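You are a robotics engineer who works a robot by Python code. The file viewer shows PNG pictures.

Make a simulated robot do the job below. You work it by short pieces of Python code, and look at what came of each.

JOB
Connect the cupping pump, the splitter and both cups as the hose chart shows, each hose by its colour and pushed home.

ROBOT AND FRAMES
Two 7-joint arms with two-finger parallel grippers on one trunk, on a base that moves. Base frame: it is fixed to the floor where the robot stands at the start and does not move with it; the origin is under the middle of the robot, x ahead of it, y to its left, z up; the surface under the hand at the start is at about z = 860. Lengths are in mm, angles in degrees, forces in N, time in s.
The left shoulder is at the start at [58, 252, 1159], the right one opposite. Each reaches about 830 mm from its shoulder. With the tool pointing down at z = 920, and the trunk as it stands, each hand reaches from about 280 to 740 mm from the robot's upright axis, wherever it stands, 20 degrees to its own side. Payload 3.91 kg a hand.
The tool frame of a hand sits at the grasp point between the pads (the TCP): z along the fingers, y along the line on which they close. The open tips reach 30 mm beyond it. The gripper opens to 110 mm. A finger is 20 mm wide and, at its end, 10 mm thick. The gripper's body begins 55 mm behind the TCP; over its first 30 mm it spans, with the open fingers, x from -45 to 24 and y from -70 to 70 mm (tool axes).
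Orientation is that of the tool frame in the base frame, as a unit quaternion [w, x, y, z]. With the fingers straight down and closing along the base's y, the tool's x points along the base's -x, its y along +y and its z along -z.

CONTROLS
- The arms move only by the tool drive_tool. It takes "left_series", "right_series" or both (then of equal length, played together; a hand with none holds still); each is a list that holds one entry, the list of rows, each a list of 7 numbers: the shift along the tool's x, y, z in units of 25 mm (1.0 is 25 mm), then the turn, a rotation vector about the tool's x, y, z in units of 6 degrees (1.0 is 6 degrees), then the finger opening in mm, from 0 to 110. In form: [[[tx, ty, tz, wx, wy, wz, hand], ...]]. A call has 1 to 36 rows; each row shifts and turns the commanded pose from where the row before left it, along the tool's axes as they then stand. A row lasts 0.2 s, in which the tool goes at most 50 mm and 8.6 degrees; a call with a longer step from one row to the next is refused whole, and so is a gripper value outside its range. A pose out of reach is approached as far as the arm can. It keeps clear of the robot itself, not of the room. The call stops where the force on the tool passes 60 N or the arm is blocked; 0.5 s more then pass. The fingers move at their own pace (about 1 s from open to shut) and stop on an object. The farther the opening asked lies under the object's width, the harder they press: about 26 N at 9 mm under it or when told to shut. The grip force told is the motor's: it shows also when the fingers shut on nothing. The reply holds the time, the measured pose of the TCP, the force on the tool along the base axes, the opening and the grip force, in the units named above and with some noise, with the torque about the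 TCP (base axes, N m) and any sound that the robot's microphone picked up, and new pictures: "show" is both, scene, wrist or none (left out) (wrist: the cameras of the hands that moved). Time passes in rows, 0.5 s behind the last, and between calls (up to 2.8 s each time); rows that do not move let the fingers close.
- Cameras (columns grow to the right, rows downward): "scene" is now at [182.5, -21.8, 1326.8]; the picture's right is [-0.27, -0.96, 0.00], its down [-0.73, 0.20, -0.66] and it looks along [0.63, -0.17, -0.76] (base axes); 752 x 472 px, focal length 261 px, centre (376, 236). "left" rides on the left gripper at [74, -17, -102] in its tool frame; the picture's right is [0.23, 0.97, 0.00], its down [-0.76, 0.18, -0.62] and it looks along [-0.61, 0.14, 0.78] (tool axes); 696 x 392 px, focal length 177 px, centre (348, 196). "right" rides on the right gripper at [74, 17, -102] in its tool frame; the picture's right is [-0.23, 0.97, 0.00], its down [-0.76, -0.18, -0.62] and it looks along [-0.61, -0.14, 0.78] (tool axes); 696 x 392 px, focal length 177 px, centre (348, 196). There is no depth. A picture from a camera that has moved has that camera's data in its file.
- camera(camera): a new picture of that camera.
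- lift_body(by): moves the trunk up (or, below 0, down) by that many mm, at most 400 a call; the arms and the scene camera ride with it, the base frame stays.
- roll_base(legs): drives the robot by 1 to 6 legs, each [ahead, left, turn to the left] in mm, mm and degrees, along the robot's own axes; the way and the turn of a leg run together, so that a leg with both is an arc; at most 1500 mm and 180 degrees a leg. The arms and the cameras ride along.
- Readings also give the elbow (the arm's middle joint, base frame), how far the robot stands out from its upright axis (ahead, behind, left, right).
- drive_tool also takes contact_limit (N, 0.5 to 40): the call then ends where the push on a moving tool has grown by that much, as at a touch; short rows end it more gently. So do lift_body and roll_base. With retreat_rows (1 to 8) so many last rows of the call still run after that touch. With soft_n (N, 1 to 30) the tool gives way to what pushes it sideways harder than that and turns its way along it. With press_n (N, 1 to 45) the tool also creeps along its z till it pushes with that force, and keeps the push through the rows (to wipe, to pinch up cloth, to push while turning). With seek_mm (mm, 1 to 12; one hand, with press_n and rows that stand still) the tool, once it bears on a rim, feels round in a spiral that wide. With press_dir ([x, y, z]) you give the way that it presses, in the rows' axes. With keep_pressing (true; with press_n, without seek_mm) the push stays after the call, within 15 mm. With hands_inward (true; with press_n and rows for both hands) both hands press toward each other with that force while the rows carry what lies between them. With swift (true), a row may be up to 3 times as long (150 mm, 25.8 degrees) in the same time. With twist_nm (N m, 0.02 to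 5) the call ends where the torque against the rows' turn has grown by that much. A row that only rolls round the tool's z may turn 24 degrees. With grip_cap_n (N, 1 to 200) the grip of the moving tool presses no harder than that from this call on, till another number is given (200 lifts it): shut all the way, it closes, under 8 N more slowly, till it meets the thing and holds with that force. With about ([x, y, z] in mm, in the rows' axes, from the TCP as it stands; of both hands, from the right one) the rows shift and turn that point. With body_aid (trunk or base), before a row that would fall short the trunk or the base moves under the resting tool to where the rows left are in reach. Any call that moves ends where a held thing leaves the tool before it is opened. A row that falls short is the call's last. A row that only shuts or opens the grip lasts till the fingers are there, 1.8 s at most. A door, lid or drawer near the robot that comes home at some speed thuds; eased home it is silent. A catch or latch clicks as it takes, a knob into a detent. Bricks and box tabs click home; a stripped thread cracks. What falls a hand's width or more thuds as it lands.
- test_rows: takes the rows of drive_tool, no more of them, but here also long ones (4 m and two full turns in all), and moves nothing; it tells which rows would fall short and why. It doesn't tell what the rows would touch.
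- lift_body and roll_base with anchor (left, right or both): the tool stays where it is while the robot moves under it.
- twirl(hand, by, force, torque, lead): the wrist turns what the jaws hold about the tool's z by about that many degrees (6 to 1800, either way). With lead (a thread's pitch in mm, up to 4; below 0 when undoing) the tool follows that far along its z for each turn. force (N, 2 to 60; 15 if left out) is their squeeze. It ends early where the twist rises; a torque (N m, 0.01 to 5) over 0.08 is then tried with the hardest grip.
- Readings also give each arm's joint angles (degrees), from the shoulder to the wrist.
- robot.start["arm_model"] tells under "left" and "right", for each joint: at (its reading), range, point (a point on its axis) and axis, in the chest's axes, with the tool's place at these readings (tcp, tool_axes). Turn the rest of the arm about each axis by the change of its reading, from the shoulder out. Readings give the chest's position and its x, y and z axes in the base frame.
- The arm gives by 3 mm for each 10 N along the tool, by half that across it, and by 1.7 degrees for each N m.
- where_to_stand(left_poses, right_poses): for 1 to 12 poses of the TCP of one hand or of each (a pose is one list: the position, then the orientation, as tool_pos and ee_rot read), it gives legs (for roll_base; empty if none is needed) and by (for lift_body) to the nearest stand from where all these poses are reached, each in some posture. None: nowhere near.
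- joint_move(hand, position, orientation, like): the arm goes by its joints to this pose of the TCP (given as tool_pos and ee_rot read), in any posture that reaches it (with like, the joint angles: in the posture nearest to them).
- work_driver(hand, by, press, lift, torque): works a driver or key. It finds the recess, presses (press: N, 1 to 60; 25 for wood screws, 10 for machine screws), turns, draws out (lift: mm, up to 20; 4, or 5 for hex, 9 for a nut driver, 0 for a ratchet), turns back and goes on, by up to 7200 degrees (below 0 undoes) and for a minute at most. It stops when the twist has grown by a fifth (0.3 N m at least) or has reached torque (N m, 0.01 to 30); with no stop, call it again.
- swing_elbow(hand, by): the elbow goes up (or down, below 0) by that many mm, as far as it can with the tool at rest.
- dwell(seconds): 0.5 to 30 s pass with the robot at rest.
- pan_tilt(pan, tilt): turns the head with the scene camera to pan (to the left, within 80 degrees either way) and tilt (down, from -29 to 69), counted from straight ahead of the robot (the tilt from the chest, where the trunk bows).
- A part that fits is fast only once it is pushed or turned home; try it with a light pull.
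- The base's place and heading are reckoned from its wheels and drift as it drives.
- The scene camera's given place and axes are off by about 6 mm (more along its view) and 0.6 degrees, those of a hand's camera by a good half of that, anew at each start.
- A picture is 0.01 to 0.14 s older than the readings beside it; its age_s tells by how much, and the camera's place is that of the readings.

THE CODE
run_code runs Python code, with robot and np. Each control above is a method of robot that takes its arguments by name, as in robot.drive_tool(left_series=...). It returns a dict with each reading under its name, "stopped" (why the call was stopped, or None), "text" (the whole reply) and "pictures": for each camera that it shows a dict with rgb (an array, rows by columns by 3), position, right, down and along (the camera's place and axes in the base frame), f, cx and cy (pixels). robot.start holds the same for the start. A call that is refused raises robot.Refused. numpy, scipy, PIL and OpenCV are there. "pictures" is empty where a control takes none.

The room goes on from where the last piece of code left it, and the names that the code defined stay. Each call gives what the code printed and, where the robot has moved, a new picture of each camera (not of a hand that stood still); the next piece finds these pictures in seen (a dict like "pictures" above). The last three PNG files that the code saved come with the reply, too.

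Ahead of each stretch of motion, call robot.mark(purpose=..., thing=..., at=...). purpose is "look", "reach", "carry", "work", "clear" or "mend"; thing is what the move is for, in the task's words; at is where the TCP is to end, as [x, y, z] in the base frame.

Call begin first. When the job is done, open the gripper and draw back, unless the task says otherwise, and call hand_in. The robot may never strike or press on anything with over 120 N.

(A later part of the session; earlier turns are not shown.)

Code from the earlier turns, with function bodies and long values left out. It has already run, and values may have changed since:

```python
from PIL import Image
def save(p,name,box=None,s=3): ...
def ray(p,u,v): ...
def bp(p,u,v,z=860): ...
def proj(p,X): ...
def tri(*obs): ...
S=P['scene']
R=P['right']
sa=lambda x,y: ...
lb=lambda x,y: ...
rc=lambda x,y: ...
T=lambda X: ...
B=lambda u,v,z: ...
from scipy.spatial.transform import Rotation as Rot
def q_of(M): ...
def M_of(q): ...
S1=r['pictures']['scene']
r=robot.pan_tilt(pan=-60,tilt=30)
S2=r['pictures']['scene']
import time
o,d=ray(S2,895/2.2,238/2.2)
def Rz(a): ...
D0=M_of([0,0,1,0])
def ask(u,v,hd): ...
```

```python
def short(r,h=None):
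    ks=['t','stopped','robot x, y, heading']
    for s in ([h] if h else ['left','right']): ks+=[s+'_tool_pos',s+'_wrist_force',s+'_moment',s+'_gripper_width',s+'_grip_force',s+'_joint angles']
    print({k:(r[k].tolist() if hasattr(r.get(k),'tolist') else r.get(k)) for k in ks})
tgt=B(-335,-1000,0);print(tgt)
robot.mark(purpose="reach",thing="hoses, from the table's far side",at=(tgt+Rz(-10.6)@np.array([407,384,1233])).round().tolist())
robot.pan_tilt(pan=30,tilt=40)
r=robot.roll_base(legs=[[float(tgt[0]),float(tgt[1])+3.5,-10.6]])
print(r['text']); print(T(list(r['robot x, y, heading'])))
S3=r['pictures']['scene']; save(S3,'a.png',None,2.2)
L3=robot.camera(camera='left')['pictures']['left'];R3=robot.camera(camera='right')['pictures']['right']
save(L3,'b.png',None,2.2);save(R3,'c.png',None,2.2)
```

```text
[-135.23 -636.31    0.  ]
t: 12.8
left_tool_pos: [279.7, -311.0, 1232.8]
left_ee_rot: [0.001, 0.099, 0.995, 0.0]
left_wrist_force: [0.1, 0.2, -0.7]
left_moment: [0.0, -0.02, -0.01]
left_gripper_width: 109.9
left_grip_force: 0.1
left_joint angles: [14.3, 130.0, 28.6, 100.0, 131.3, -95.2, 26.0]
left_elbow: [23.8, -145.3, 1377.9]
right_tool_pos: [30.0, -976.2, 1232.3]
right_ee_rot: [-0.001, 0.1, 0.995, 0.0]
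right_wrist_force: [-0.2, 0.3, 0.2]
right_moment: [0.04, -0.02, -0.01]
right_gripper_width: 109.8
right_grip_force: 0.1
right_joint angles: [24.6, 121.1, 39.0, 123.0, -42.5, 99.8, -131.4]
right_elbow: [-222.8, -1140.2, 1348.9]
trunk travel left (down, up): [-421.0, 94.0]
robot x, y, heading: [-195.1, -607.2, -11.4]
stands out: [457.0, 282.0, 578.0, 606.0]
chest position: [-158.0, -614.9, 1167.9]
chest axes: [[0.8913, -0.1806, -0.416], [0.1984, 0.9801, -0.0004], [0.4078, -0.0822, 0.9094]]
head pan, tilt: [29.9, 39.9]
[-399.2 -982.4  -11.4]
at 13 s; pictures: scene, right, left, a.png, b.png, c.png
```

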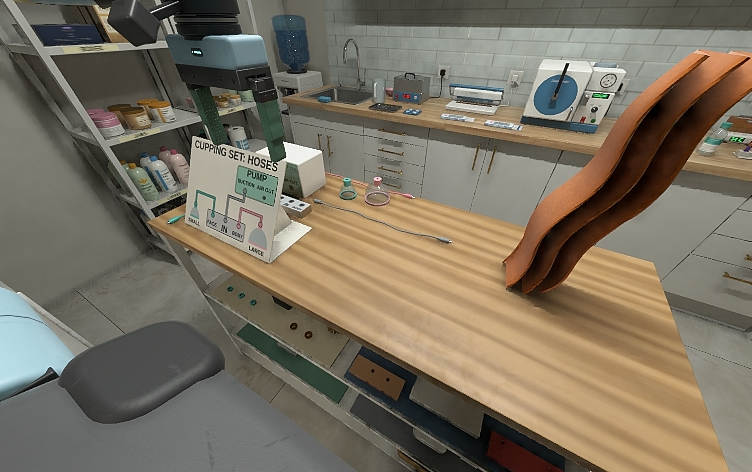

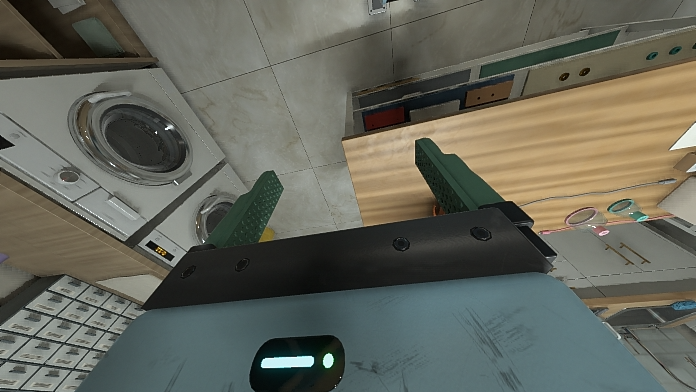

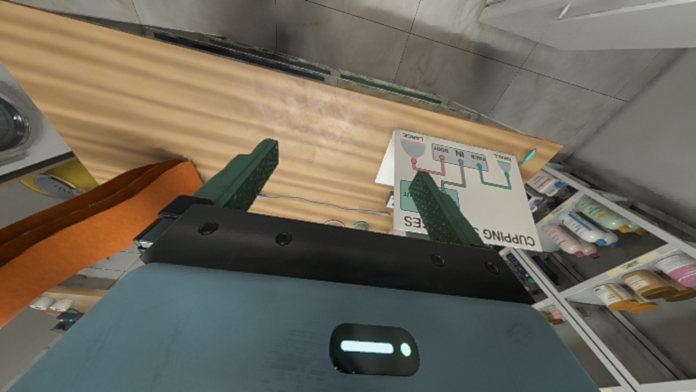

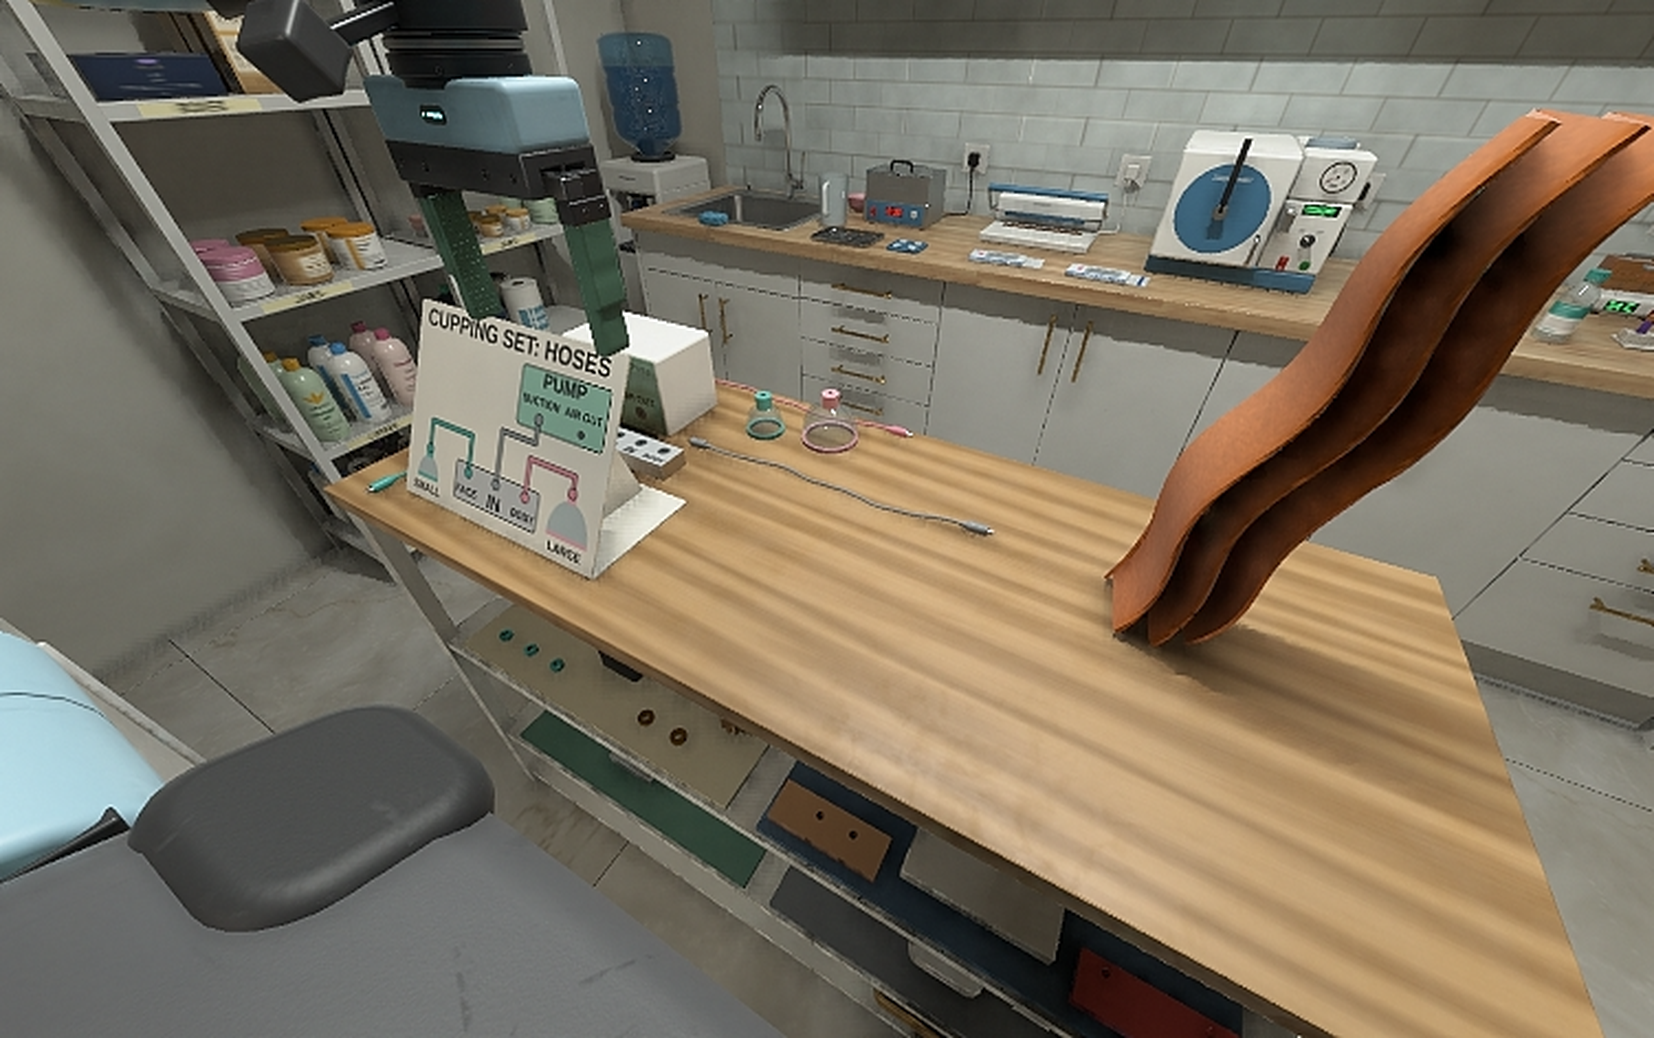

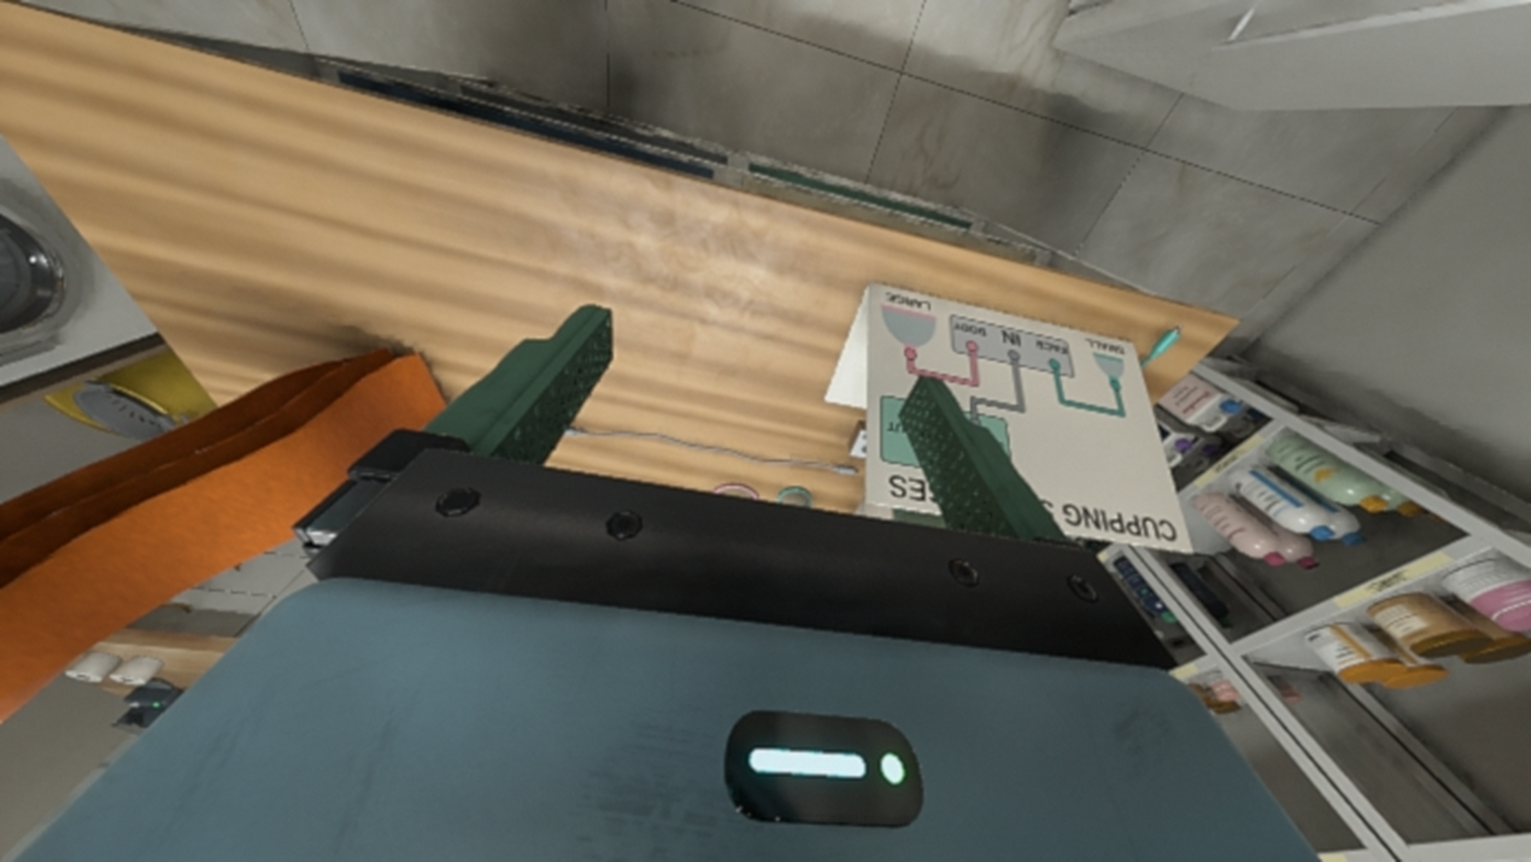

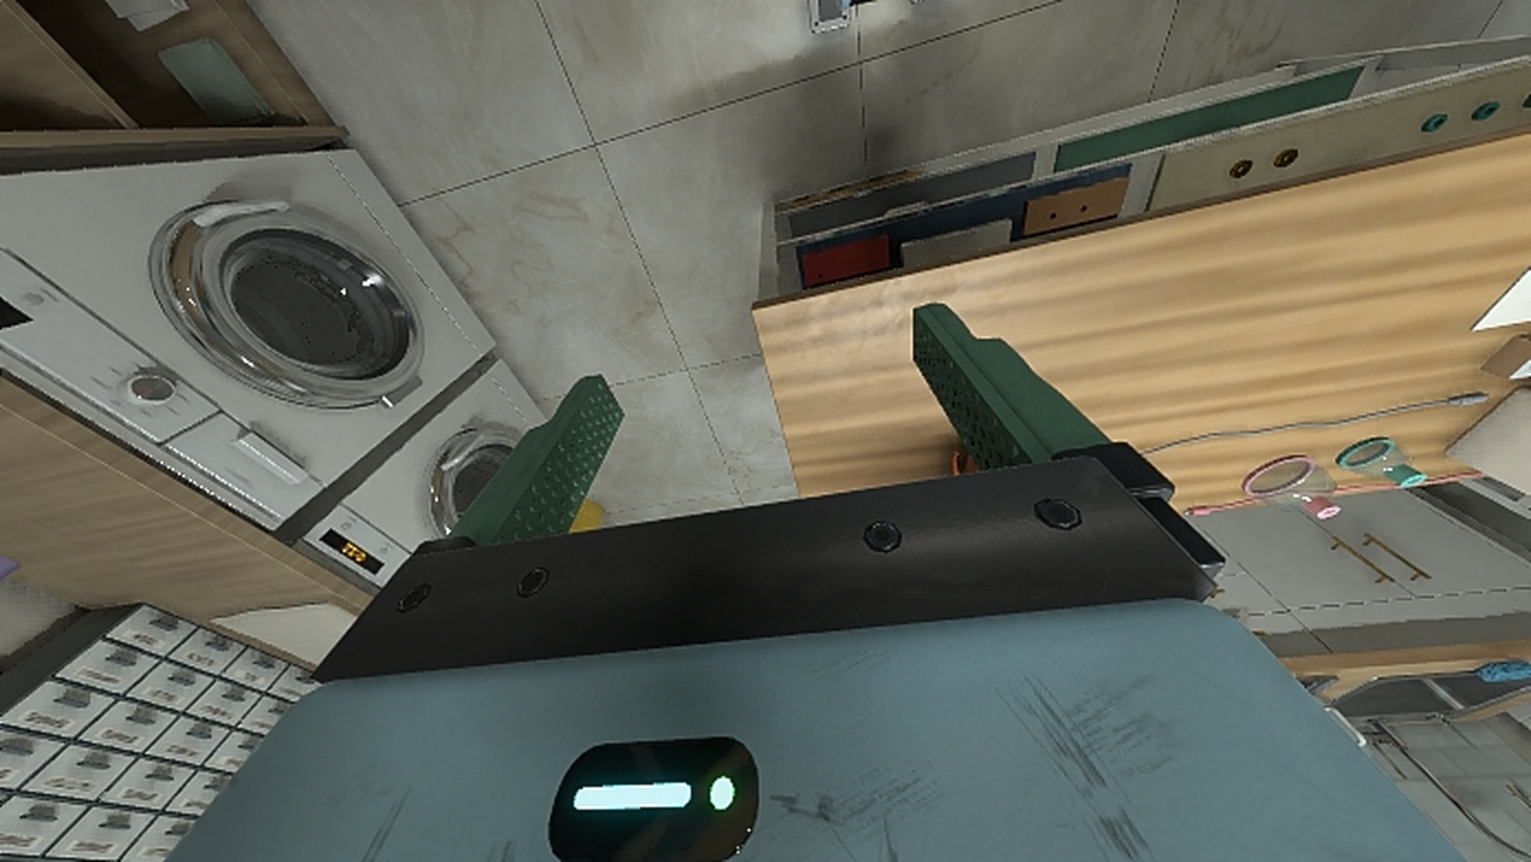

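```python
def avg(cam,n=6):
    ps=[robot.camera(camera=cam)['pictures'][cam] for i in range(n)]
    p=dict(ps[-1]);p['rgb']=np.mean([q['rgb'].astype(float) for q in ps],0)
    p['position']=np.mean([q['position'] for q in ps],0)
    return p
S3=avg('scene')
save(S3,'a.png',(250,130,430,270),8)
for uv in [(350,135),(495,350),(545,415),(603,515),(765,205),(260,0)]: print(uv,T(bp(R3,uv[0]/2.2,uv[1]/2.2,0)))
print('table corner',T(bp(R3,752/2.2,308/2.2)),T(bp(S3,1437/2.2,577/2.2)),T(bp(S3,1600/2.2,1030/2.2)),T(bp(S3,325/2.2,490/2.2)),T(bp(S3,800/2.2,402/2.2)))
print('counter plinth',T(bp(S3,1480/2.2,680/2.2,0)),T(bp(S3,1640/2.2,730/2.2,0)))
print('bin',T(tri((L3,45/2.2,395/2.2),(R,253/2.2,510/2.2))[0]),T(bp(L3,165/2.2,350/2.2,0)),T(bp(L3,215/2.2,410/2.2,0)))
print('orange top',T(tri((S3,1545/2.2,115/2.2),(S2,900/2.2,238/2.2))[0]))
print(robot.camera(camera='scene')['text'][:100])
```

```text
(350, 135) [ -431.31 -2390.76     0.  ]
(495, 350) [  219.72 -2430.87     0.  ]
(545, 415) [  531.52 -2424.38     0.  ]
(603, 515) [ 1181.7  -2507.16     0.  ]
(765, 205) [    2.97 -1333.46     0.  ]
(260, 0) [ -684.32 -2372.77     0.  ]
table corner [  -13.09 -1344.71   860.  ] [  537.32 -1333.92   860.  ] [   81.47 -1334.06   860.  ] [ -0.06 -23.15 860.  ] [ 535.92 -468.56  860.  ]
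counter plinth [ 1450.51 -2050.53     0.  ] [ 1455.73 -2363.63     0.  ]
bin [  712.95 -2023.28   641.7 ] [ 1080.24 -2687.73     0.  ] [ 1362.71 -2683.33     0.  ]
orange top [  317.65 -1101.56  1303.  ]
taken
at 13 s; pictures: a.png
```

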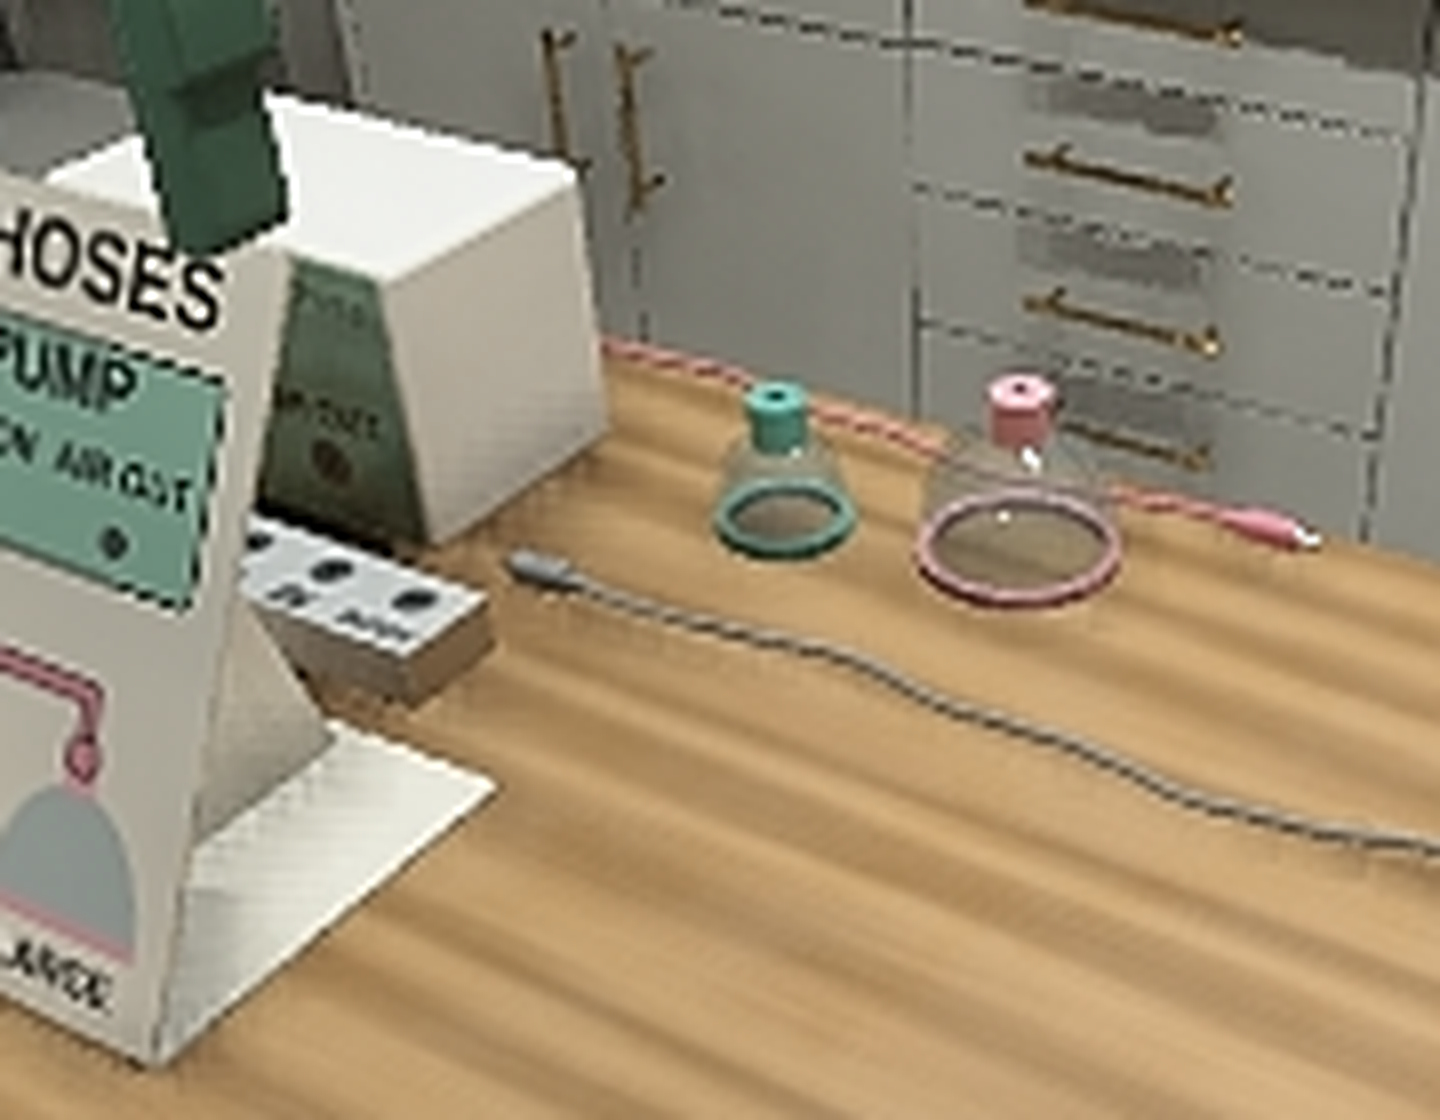

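```python
s3=lambda x,y:(S3,250+x/8,130+y/8)
for n,uv,z in [('spl bottom FR',(410,706),860),('spl bottom BR',(497,642),860),('spl top FR',(402,657),884),('spl top BR',(488,594),884),('BODY',(413,598),884),('IN',(333,569),884),('FACE',(255,541),884),
  ('pump FR bot',(430,545),864),('pump BR bot',(610,432),864),('pump FR top',(385,278),986),('pump BR top',(578,172),986),('pump FL top',(45,178),986),('chart foot',(496,786),862),('chart BR',(155,1068),860),
  ('small ring',(785,520),863),('large ring',(1020,547),863),('small top',(777,395),918),('large top',(1022,388),936),('greyA front',(512,562),867),('greyA back',(570,578),867),('pink front',(1295,535),867),('pink back',(1238,520),867),('pink tip',(1320,543),867)]:
    print(n,T(bp(*s3(*uv),z)))
import cv2
def overlay(p,name,pts_lines,box=None,s=3):
    im=np.asarray(p['rgb']).astype('uint8'); box=box or (0,0,im.shape[1],im.shape[0])
    im=np.array(Image.fromarray(im).crop(box).resize((int((box[2]-box[0])*s),int((box[3]-box[1])*s)),Image.LANCZOS))
    for X,col in pts_lines:
        uv=(np.atleast_2d(proj(p,np.atleast_2d(X)))-np.array(box[:2]))*s
        if len(uv)==1: cv2.drawMarker(im,tuple(int(round(a)) for a in uv[0]),col,cv2.MARKER_CROSS,12,1)
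        else: cv2.polylines(im,[uv.round().astype(np.int32)],False,col,1,cv2.LINE_AA)
    Image.fromarray(im).save(name)
def rect(x0,x1,y0,y1,z): return np.array([[x0,y0,z],[x1,y0,z],[x1,y1,z],[x0,y1,z],[x0,y0,z]],float)
def circ(r,z,c=(0,0)): a=np.linspace(0,2*np.pi,40);return np.c_[c[0]+r*np.cos(a),c[1]+r*np.sin(a),np.full(40,z)]
shapes=[(rect(-22,22,-55,55,-70),(255,0,0)),(rect(-22,22,-55,55,-95),(255,0,0)),(rect(-10,10,55,65,30),(255,255,0)),(rect(-10,10,-65,-55,30),(255,255,0)),(circ(32,-125),(0,255,0))]
pr=np.array([294.1,-316.4,1231.5]);Mr=D0
overlay(S2,'a.png',[(pr+s@Mr.T,c) for s,c in shapes]+[(pr+Mr@np.array([74,17,-102]),(255,0,255))],(280,0,560,280),4.5)
pl=np.array(r['left_tool_pos']);Ml=M_of(r['left_ee_rot'])
overlay(S3,'b.png',[(pl+s@Ml.T,c) for s,c in shapes]+[(pl+Ml@np.array([74,-17,-102]),(255,0,255))],(80,0,320,180),6)
```

```text
spl bottom FR [ 245.58 -416.72  860.  ]
spl bottom BR [ 296.6  -417.71  860.  ]
spl top FR [ 245.29 -418.72  884.  ]
spl top BR [ 295.58 -418.78  884.  ]
BODY [ 278.82 -394.64  884.  ]
IN [ 279.46 -351.86  884.  ]
FACE [ 279.94 -308.66  884.  ]
pump FR bot [ 335.96 -349.03  864.  ]
pump BR bot [ 453.38 -355.67  864.  ]
pump FR top [ 337.67 -352.68  986.  ]
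pump BR top [ 458.76 -352.89  986.  ]
pump FL top [ 342.34 -157.41  986.  ]
chart foot [ 220.61 -480.74  862.  ]
chart BR [  56.16 -478.27  860.  ]
small ring [ 428.77 -469.9   863.  ]
large ring [ 459.39 -570.68  863.  ]
small top [ 437.68 -464.36  918.  ]
large top [ 463.59 -568.96  936.  ]
greyA front [ 338.89 -392.09  867.  ]
greyA back [ 340.9  -421.29  867.  ]
pink front [ 519.81 -672.5   867.  ]
pink back [ 519.2  -645.96  867.  ]
pink tip [ 519.01 -684.41  867.  ]
at 13 s; pictures: a.png, b.png
```

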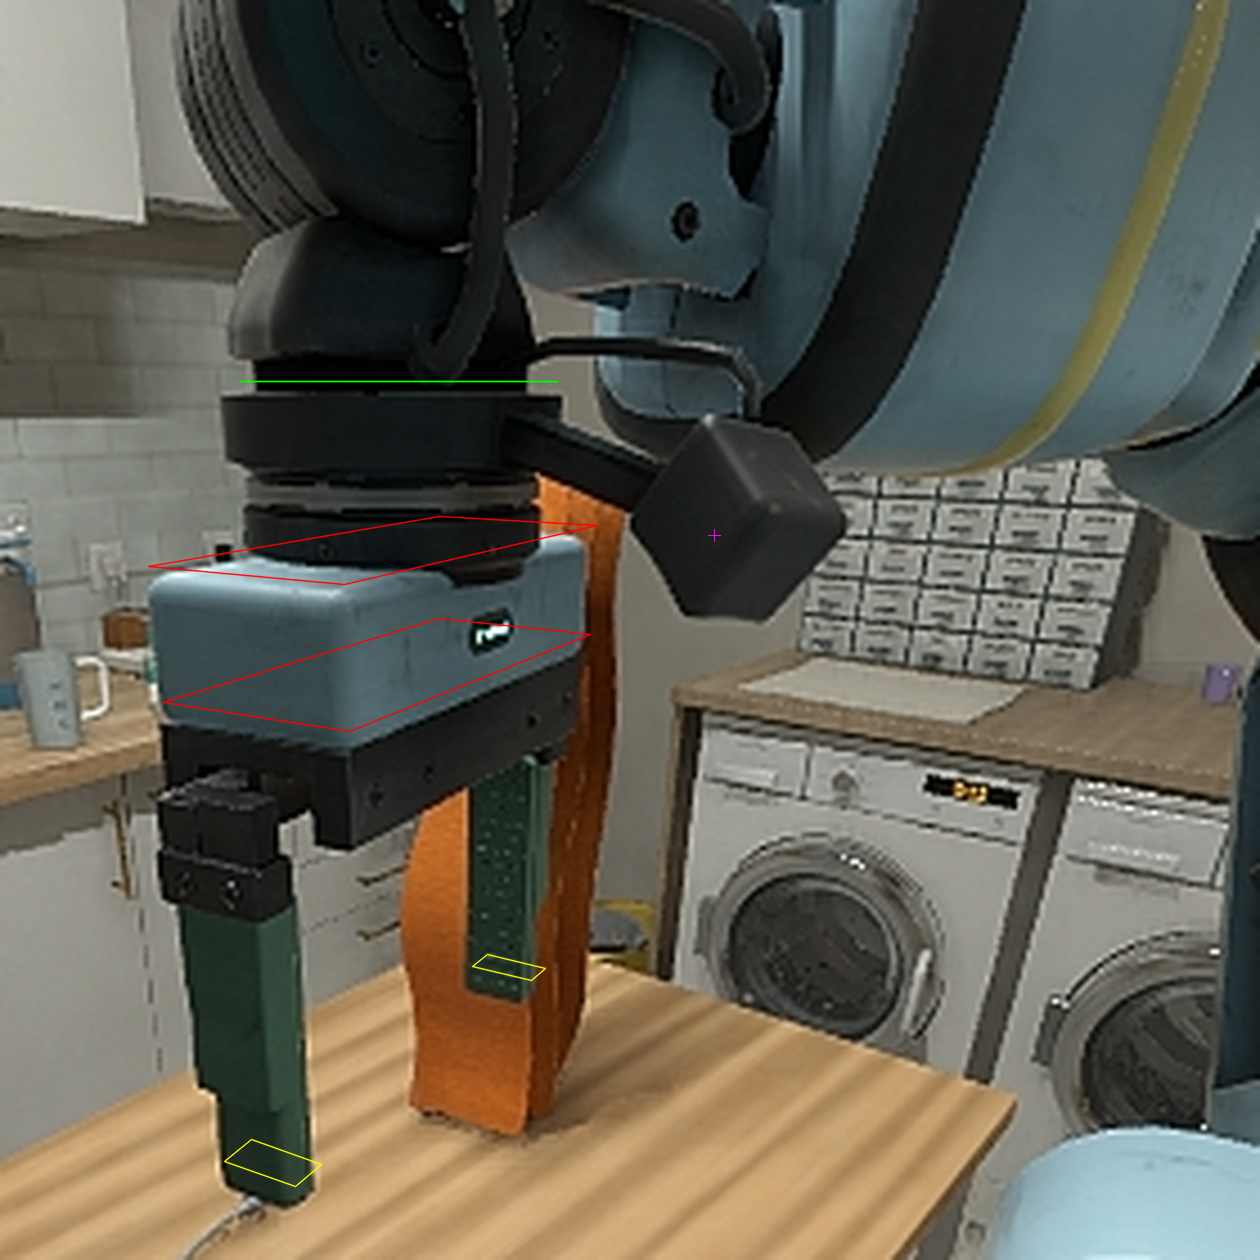

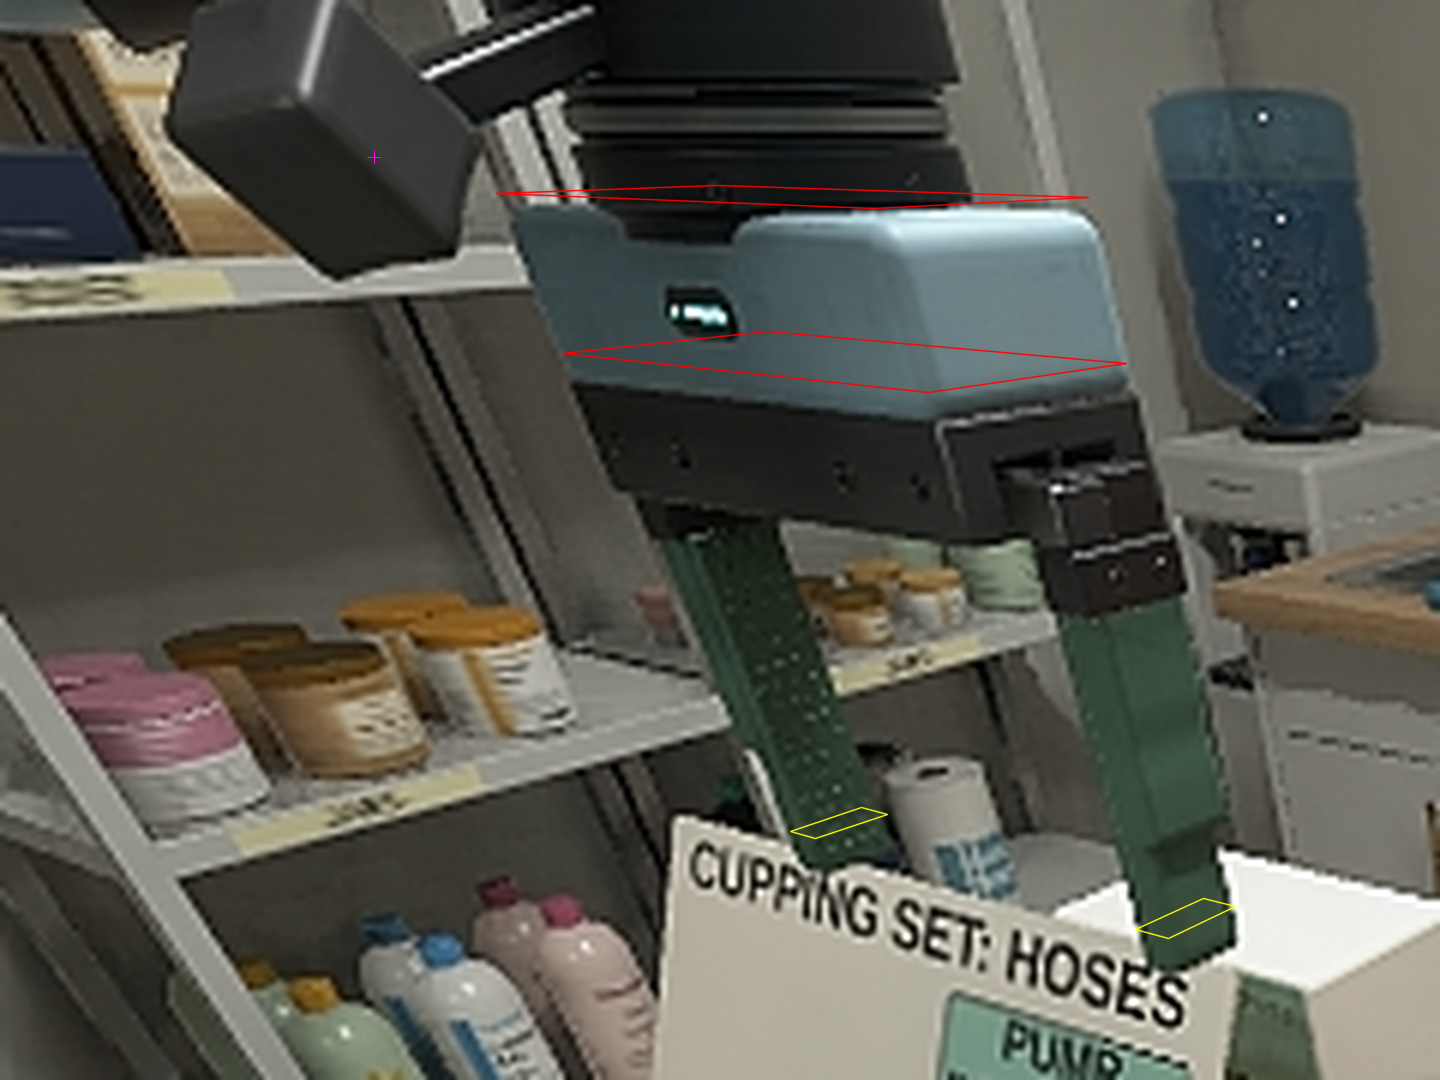

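```python
robot.mark(purpose="reach",thing="hoses, from the table's far side",at=B(500,-300,1233).round().tolist())
robot.pan_tilt(pan=-12,tilt=50)
r=robot.roll_base(legs=[[12,-356,0.8],[0,-612,90],[0,-540,0],[0,-612,90],[0,-200,0]])
print(r['text']); print(T(list(r['robot x, y, heading'])))
S4=avg('scene'); save(S4,'a.png',None,2.2)
```

```text
t: 35.9
left_tool_pos: [604.3, -1312.9, 1233.7]
left_ee_rot: [-0.001, 0.998, -0.071, 0.0]
left_wrist_force: [-0.5, 0.1, 0.1]
left_moment: [0.0, 0.01, -0.02]
left_gripper_width: 109.9
left_grip_force: 0.1
left_joint angles: [14.3, 130.0, 28.6, 100.0, 131.3, -95.2, 26.0]
left_elbow: [867.7, -1465.3, 1373.8]
right_tool_pos: [814.8, -635.5, 1231.1]
right_ee_rot: [0.0, 0.997, -0.071, 0.0]
right_wrist_force: [0.0, -1.0, 0.5]
right_moment: [0.01, -0.03, -0.03]
right_gripper_width: 109.8
right_grip_force: 0.2
right_joint angles: [24.6, 121.1, 39.0, 123.0, -42.5, 99.8, -131.4]
right_elbow: [1057.0, -455.2, 1349.2]
trunk travel left (down, up): [-421.0, 94.0]
robot x, y, heading: [1060.2, -989.3, 171.9]
stands out: [457.0, 282.0, 579.0, 605.0]
chest position: [1022.3, -982.9, 1167.4]
chest axes: [[-0.9001, 0.1288, -0.4161], [-0.1412, -0.99, -0.0009], [-0.4121, 0.0579, 0.9093]]
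head pan, tilt: [-12.0, 50.0]
cut short: leg 2, 4
[  904.97 -1127.06   171.9 ]
at 36 s; pictures: scene, right, left, a.png
```

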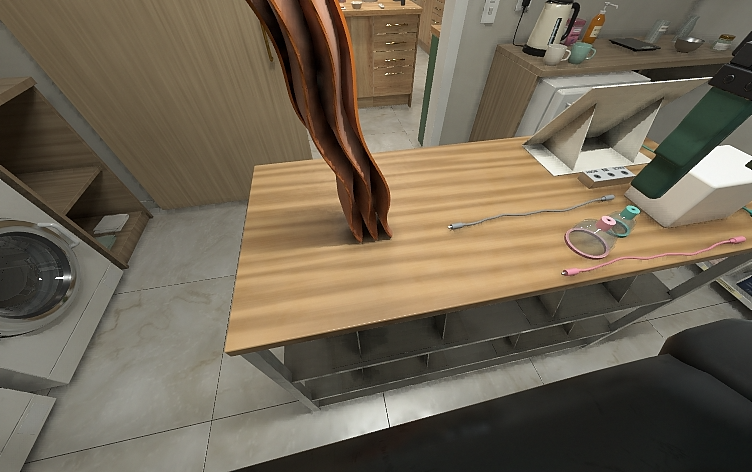

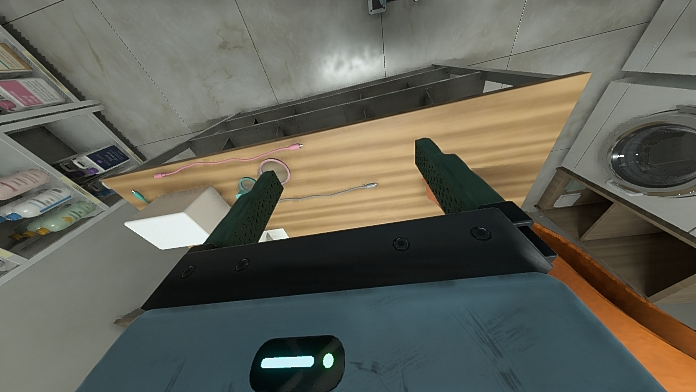

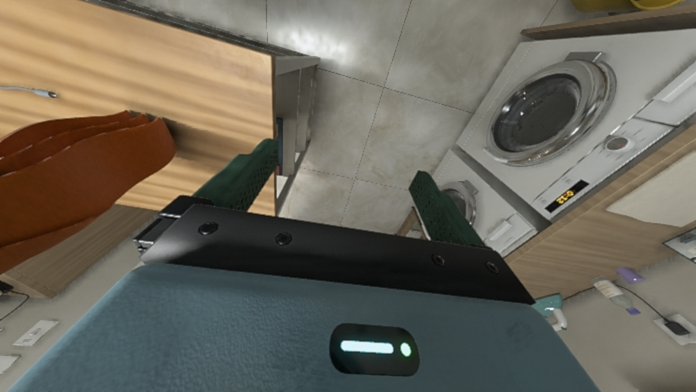

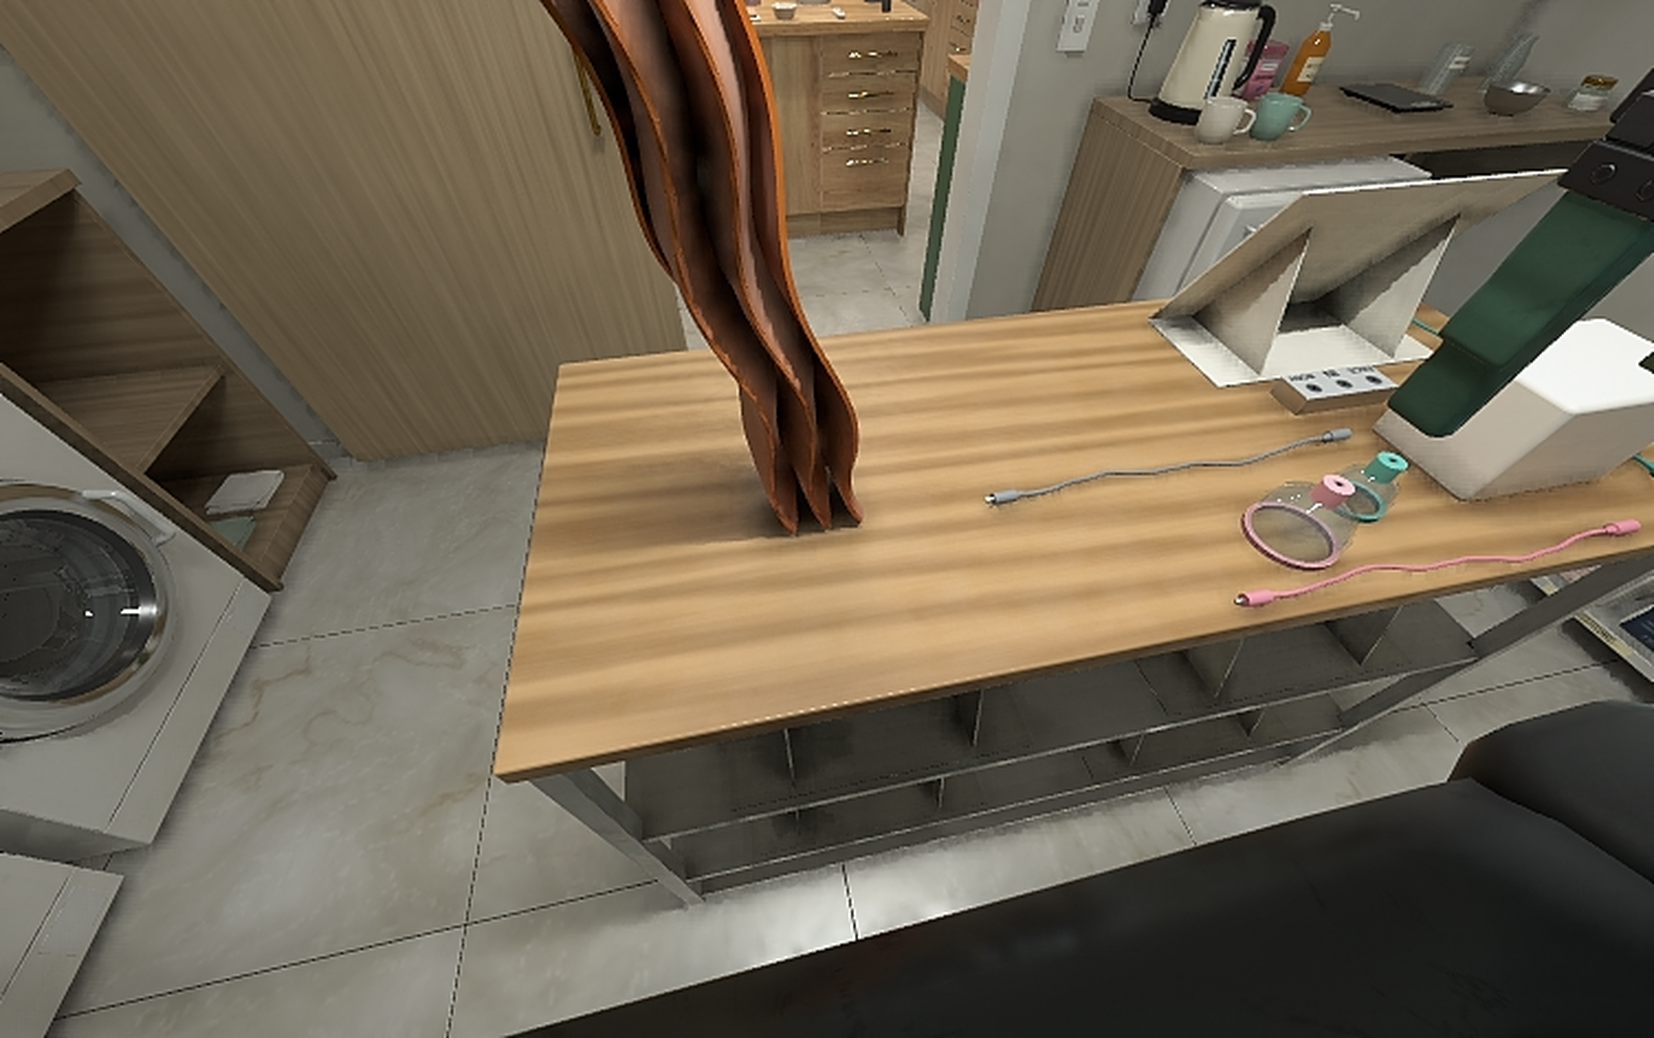

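```python
print(r['stopped'], r.get('cut short'), [k for k in r.keys() if 'sound' in k])
s4=lambda x,y:(S4,x/2.2,y/2.2)
for n,uv,z in [('c far-right(0,-1338)',(560,365),860),('c near-right(540,-1338)',(495,776),860),('near edge',(1640,549),860),('far edge',(1160,299),860),('chart foot',(1218,386),862),('chart BR',(1149,320),860),('pump BR bot',(1463,500),864),('pump FR bot',(1375,425),864),('pump BR top',(1565,413),986)]:
    print(n,T(bp(*s4(*uv),z)))
R4=avg('right');L4=avg('left')
save(S4,'a.png',(500,60,752,300),6)
save(R4,'b.png',(90,120,400,260),5)
```

```text
None leg 2, 4 []
c far-right(0,-1338) [    6.11 -1366.85   860.  ]
c near-right(540,-1338) [  549.57 -1347.52   860.  ]
near edge [ 513.05 -245.17  860.  ]
far edge [ -19.44 -465.4   860.  ]
chart foot [ 199.19 -510.38  862.  ]
chart BR [  33.74 -513.91  860.  ]
pump BR bot [ 427.78 -371.06  864.  ]
pump FR bot [ 303.45 -370.25  864.  ]
pump BR top [ 428.37 -383.38  986.  ]
at 36 s; pictures: a.png, b.png
```

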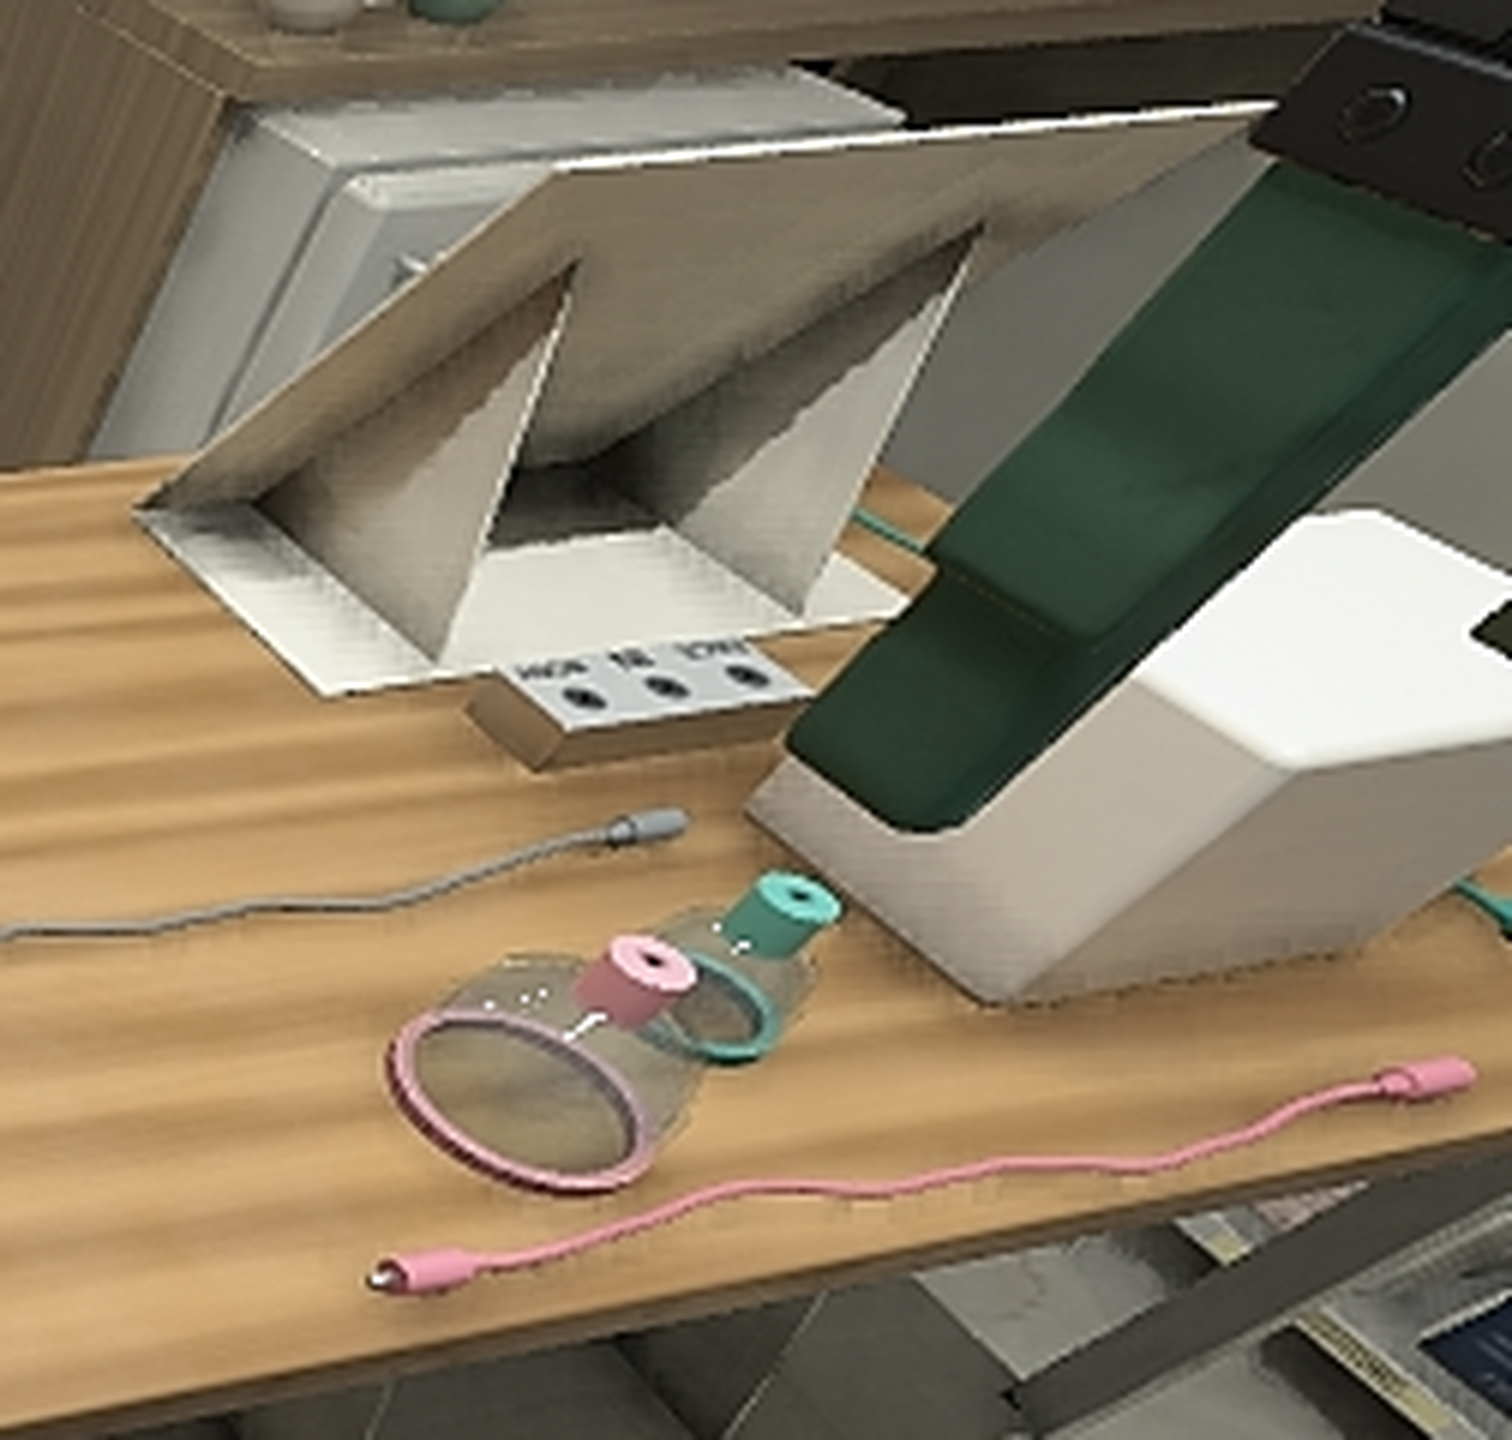

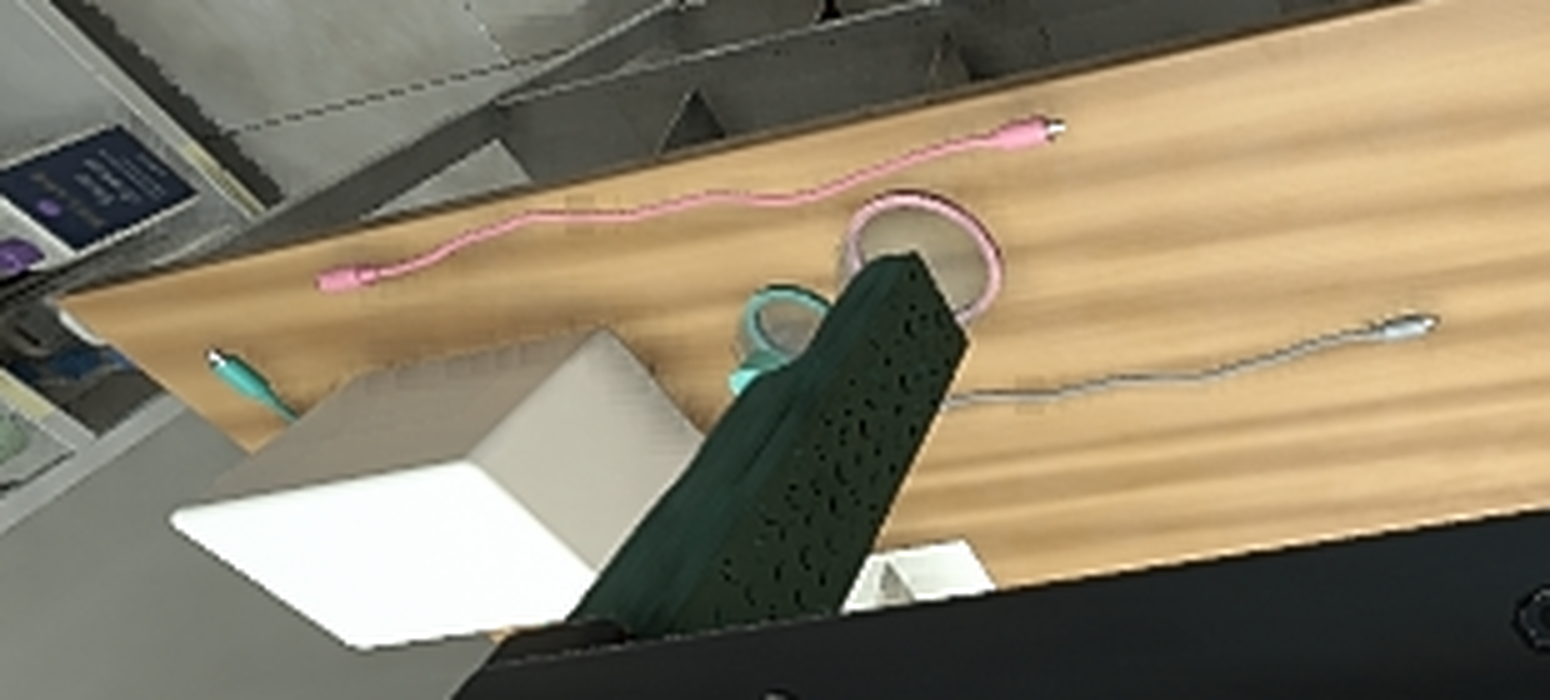

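```python
c=bp(*s4(495,776),860)
th=np.radians(-8.8);U=np.array([np.cos(th),np.sin(th),0]);V=np.array([-np.sin(th),np.cos(th),0]);O=c-542*U+1338*V;O[2]=0
a4=lambda x,y:(S4,500+x/6,60+y/6); b4=lambda x,y:(R4,90+x/5,120+y/5)
for n,uv,z in [('chart foot R',(327,696),861),('chart foot L',(920,612),861),('chart BR',(133,515),861),('gus1',(437,662),862),('gus2',(803,617),862),('spl b1',(538,771),860),('spl b2',(465,710),860),('spl t1',(569,730),884),('spl t2',(495,673),884),('spl t3',(815,695),884),('BODY',(585,698),884),('IN',(667,687),884),('FACE',(747,676),884),
 ('pumpBR',(985,1005),864),('pumpFR',(747,805),864),('pumpBL',(1345,950),864),('pumpBRt',(1288,770),986),('pumpFLt',(1372,510),986),('large ring',(516,1098),863),('large top',(652,961),936),('small top',(801,896),918),('small ring',(713,1008),863),
 ('gA',(650,826),867),('pA',(435,1270),867),('pB',(1440,1078),867),('chart TR',(553,172),1085)]:
    print(n,T(bp(*a4(*uv),z)))
print('gB',T(bp(*s4(1005,496),867)))
for n,uv,z in [('corner',(57,298),860),('pB',(340,278),867),('pA',(1022,133),867),('tA',(240,375),867),('gB',(1405,327),867),('pumpBR',(603,327),864),('pumpBRt',(472,460),986),('pumpBLt',(170,517),986),('pumpFLt',(358,650),986)]:
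    print('R',n,T(bp(*b4(*uv),z)))
print(T(list(r['robot x, y, heading'])))
```

```text
chart foot R [ 219.77 -488.08  861.  ]
chart foot L [ 217.09 -148.34  861.  ]
chart BR [  56.06 -491.54  861.  ]
gus1 [ 207.31 -419.52  862.  ]
gus2 [ 210.24 -212.34  862.  ]
spl b1 [ 287.41 -426.74  860.  ]
spl b2 [ 241.25 -428.92  860.  ]
spl t1 [ 287.81 -428.46  884.  ]
spl t2 [ 244.51 -431.78  884.  ]
spl t3 [ 287.72 -299.71  884.  ]
BODY [ 269.05 -404.53  884.  ]
IN [ 269.3  -361.57  884.  ]
FACE [ 269.38 -318.87  884.  ]
pumpBR [ 451.17 -360.79  864.  ]
pumpFR [ 329.86 -357.98  864.  ]
pumpBL [ 454.7  -189.43  864.  ]
pumpBRt [ 453.99 -365.9   986.  ]
pumpFLt [ 329.29 -169.38  986.  ]
large ring [ 455.42 -575.06  863.  ]
large top [ 454.07 -572.21  936.  ]
small top [ 423.68 -467.49  918.  ]
small ring [ 430.75 -466.38  863.  ]
gA [ 336.   -415.49  867.  ]
pA [ 518.5 -660.1  867. ]
pB [ 517.94 -229.82  867.  ]
chart TR [ 189.69 -501.87 1085.  ]
gB [ 350.7  -843.27  867.  ]
R corner [548.6   -1.82 860.  ]
R pB [ 524.62 -199.65  867.  ]
R pA [ 521.54 -646.93  867.  ]
R tA [475.77 -68.38 867.  ]
R gB [ 346.55 -835.06  867.  ]
R pumpBR [ 456.15 -329.12  864.  ]
R pumpBRt [ 453.88 -331.23  986.  ]
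R pumpBLt [ 452.85 -128.3   986.  ]
R pumpFLt [ 322.65 -123.19  986.  ]
[  904.15 -1128.81   171.9 ]
at 36 s; pictures: none, as the robot has not moved
```

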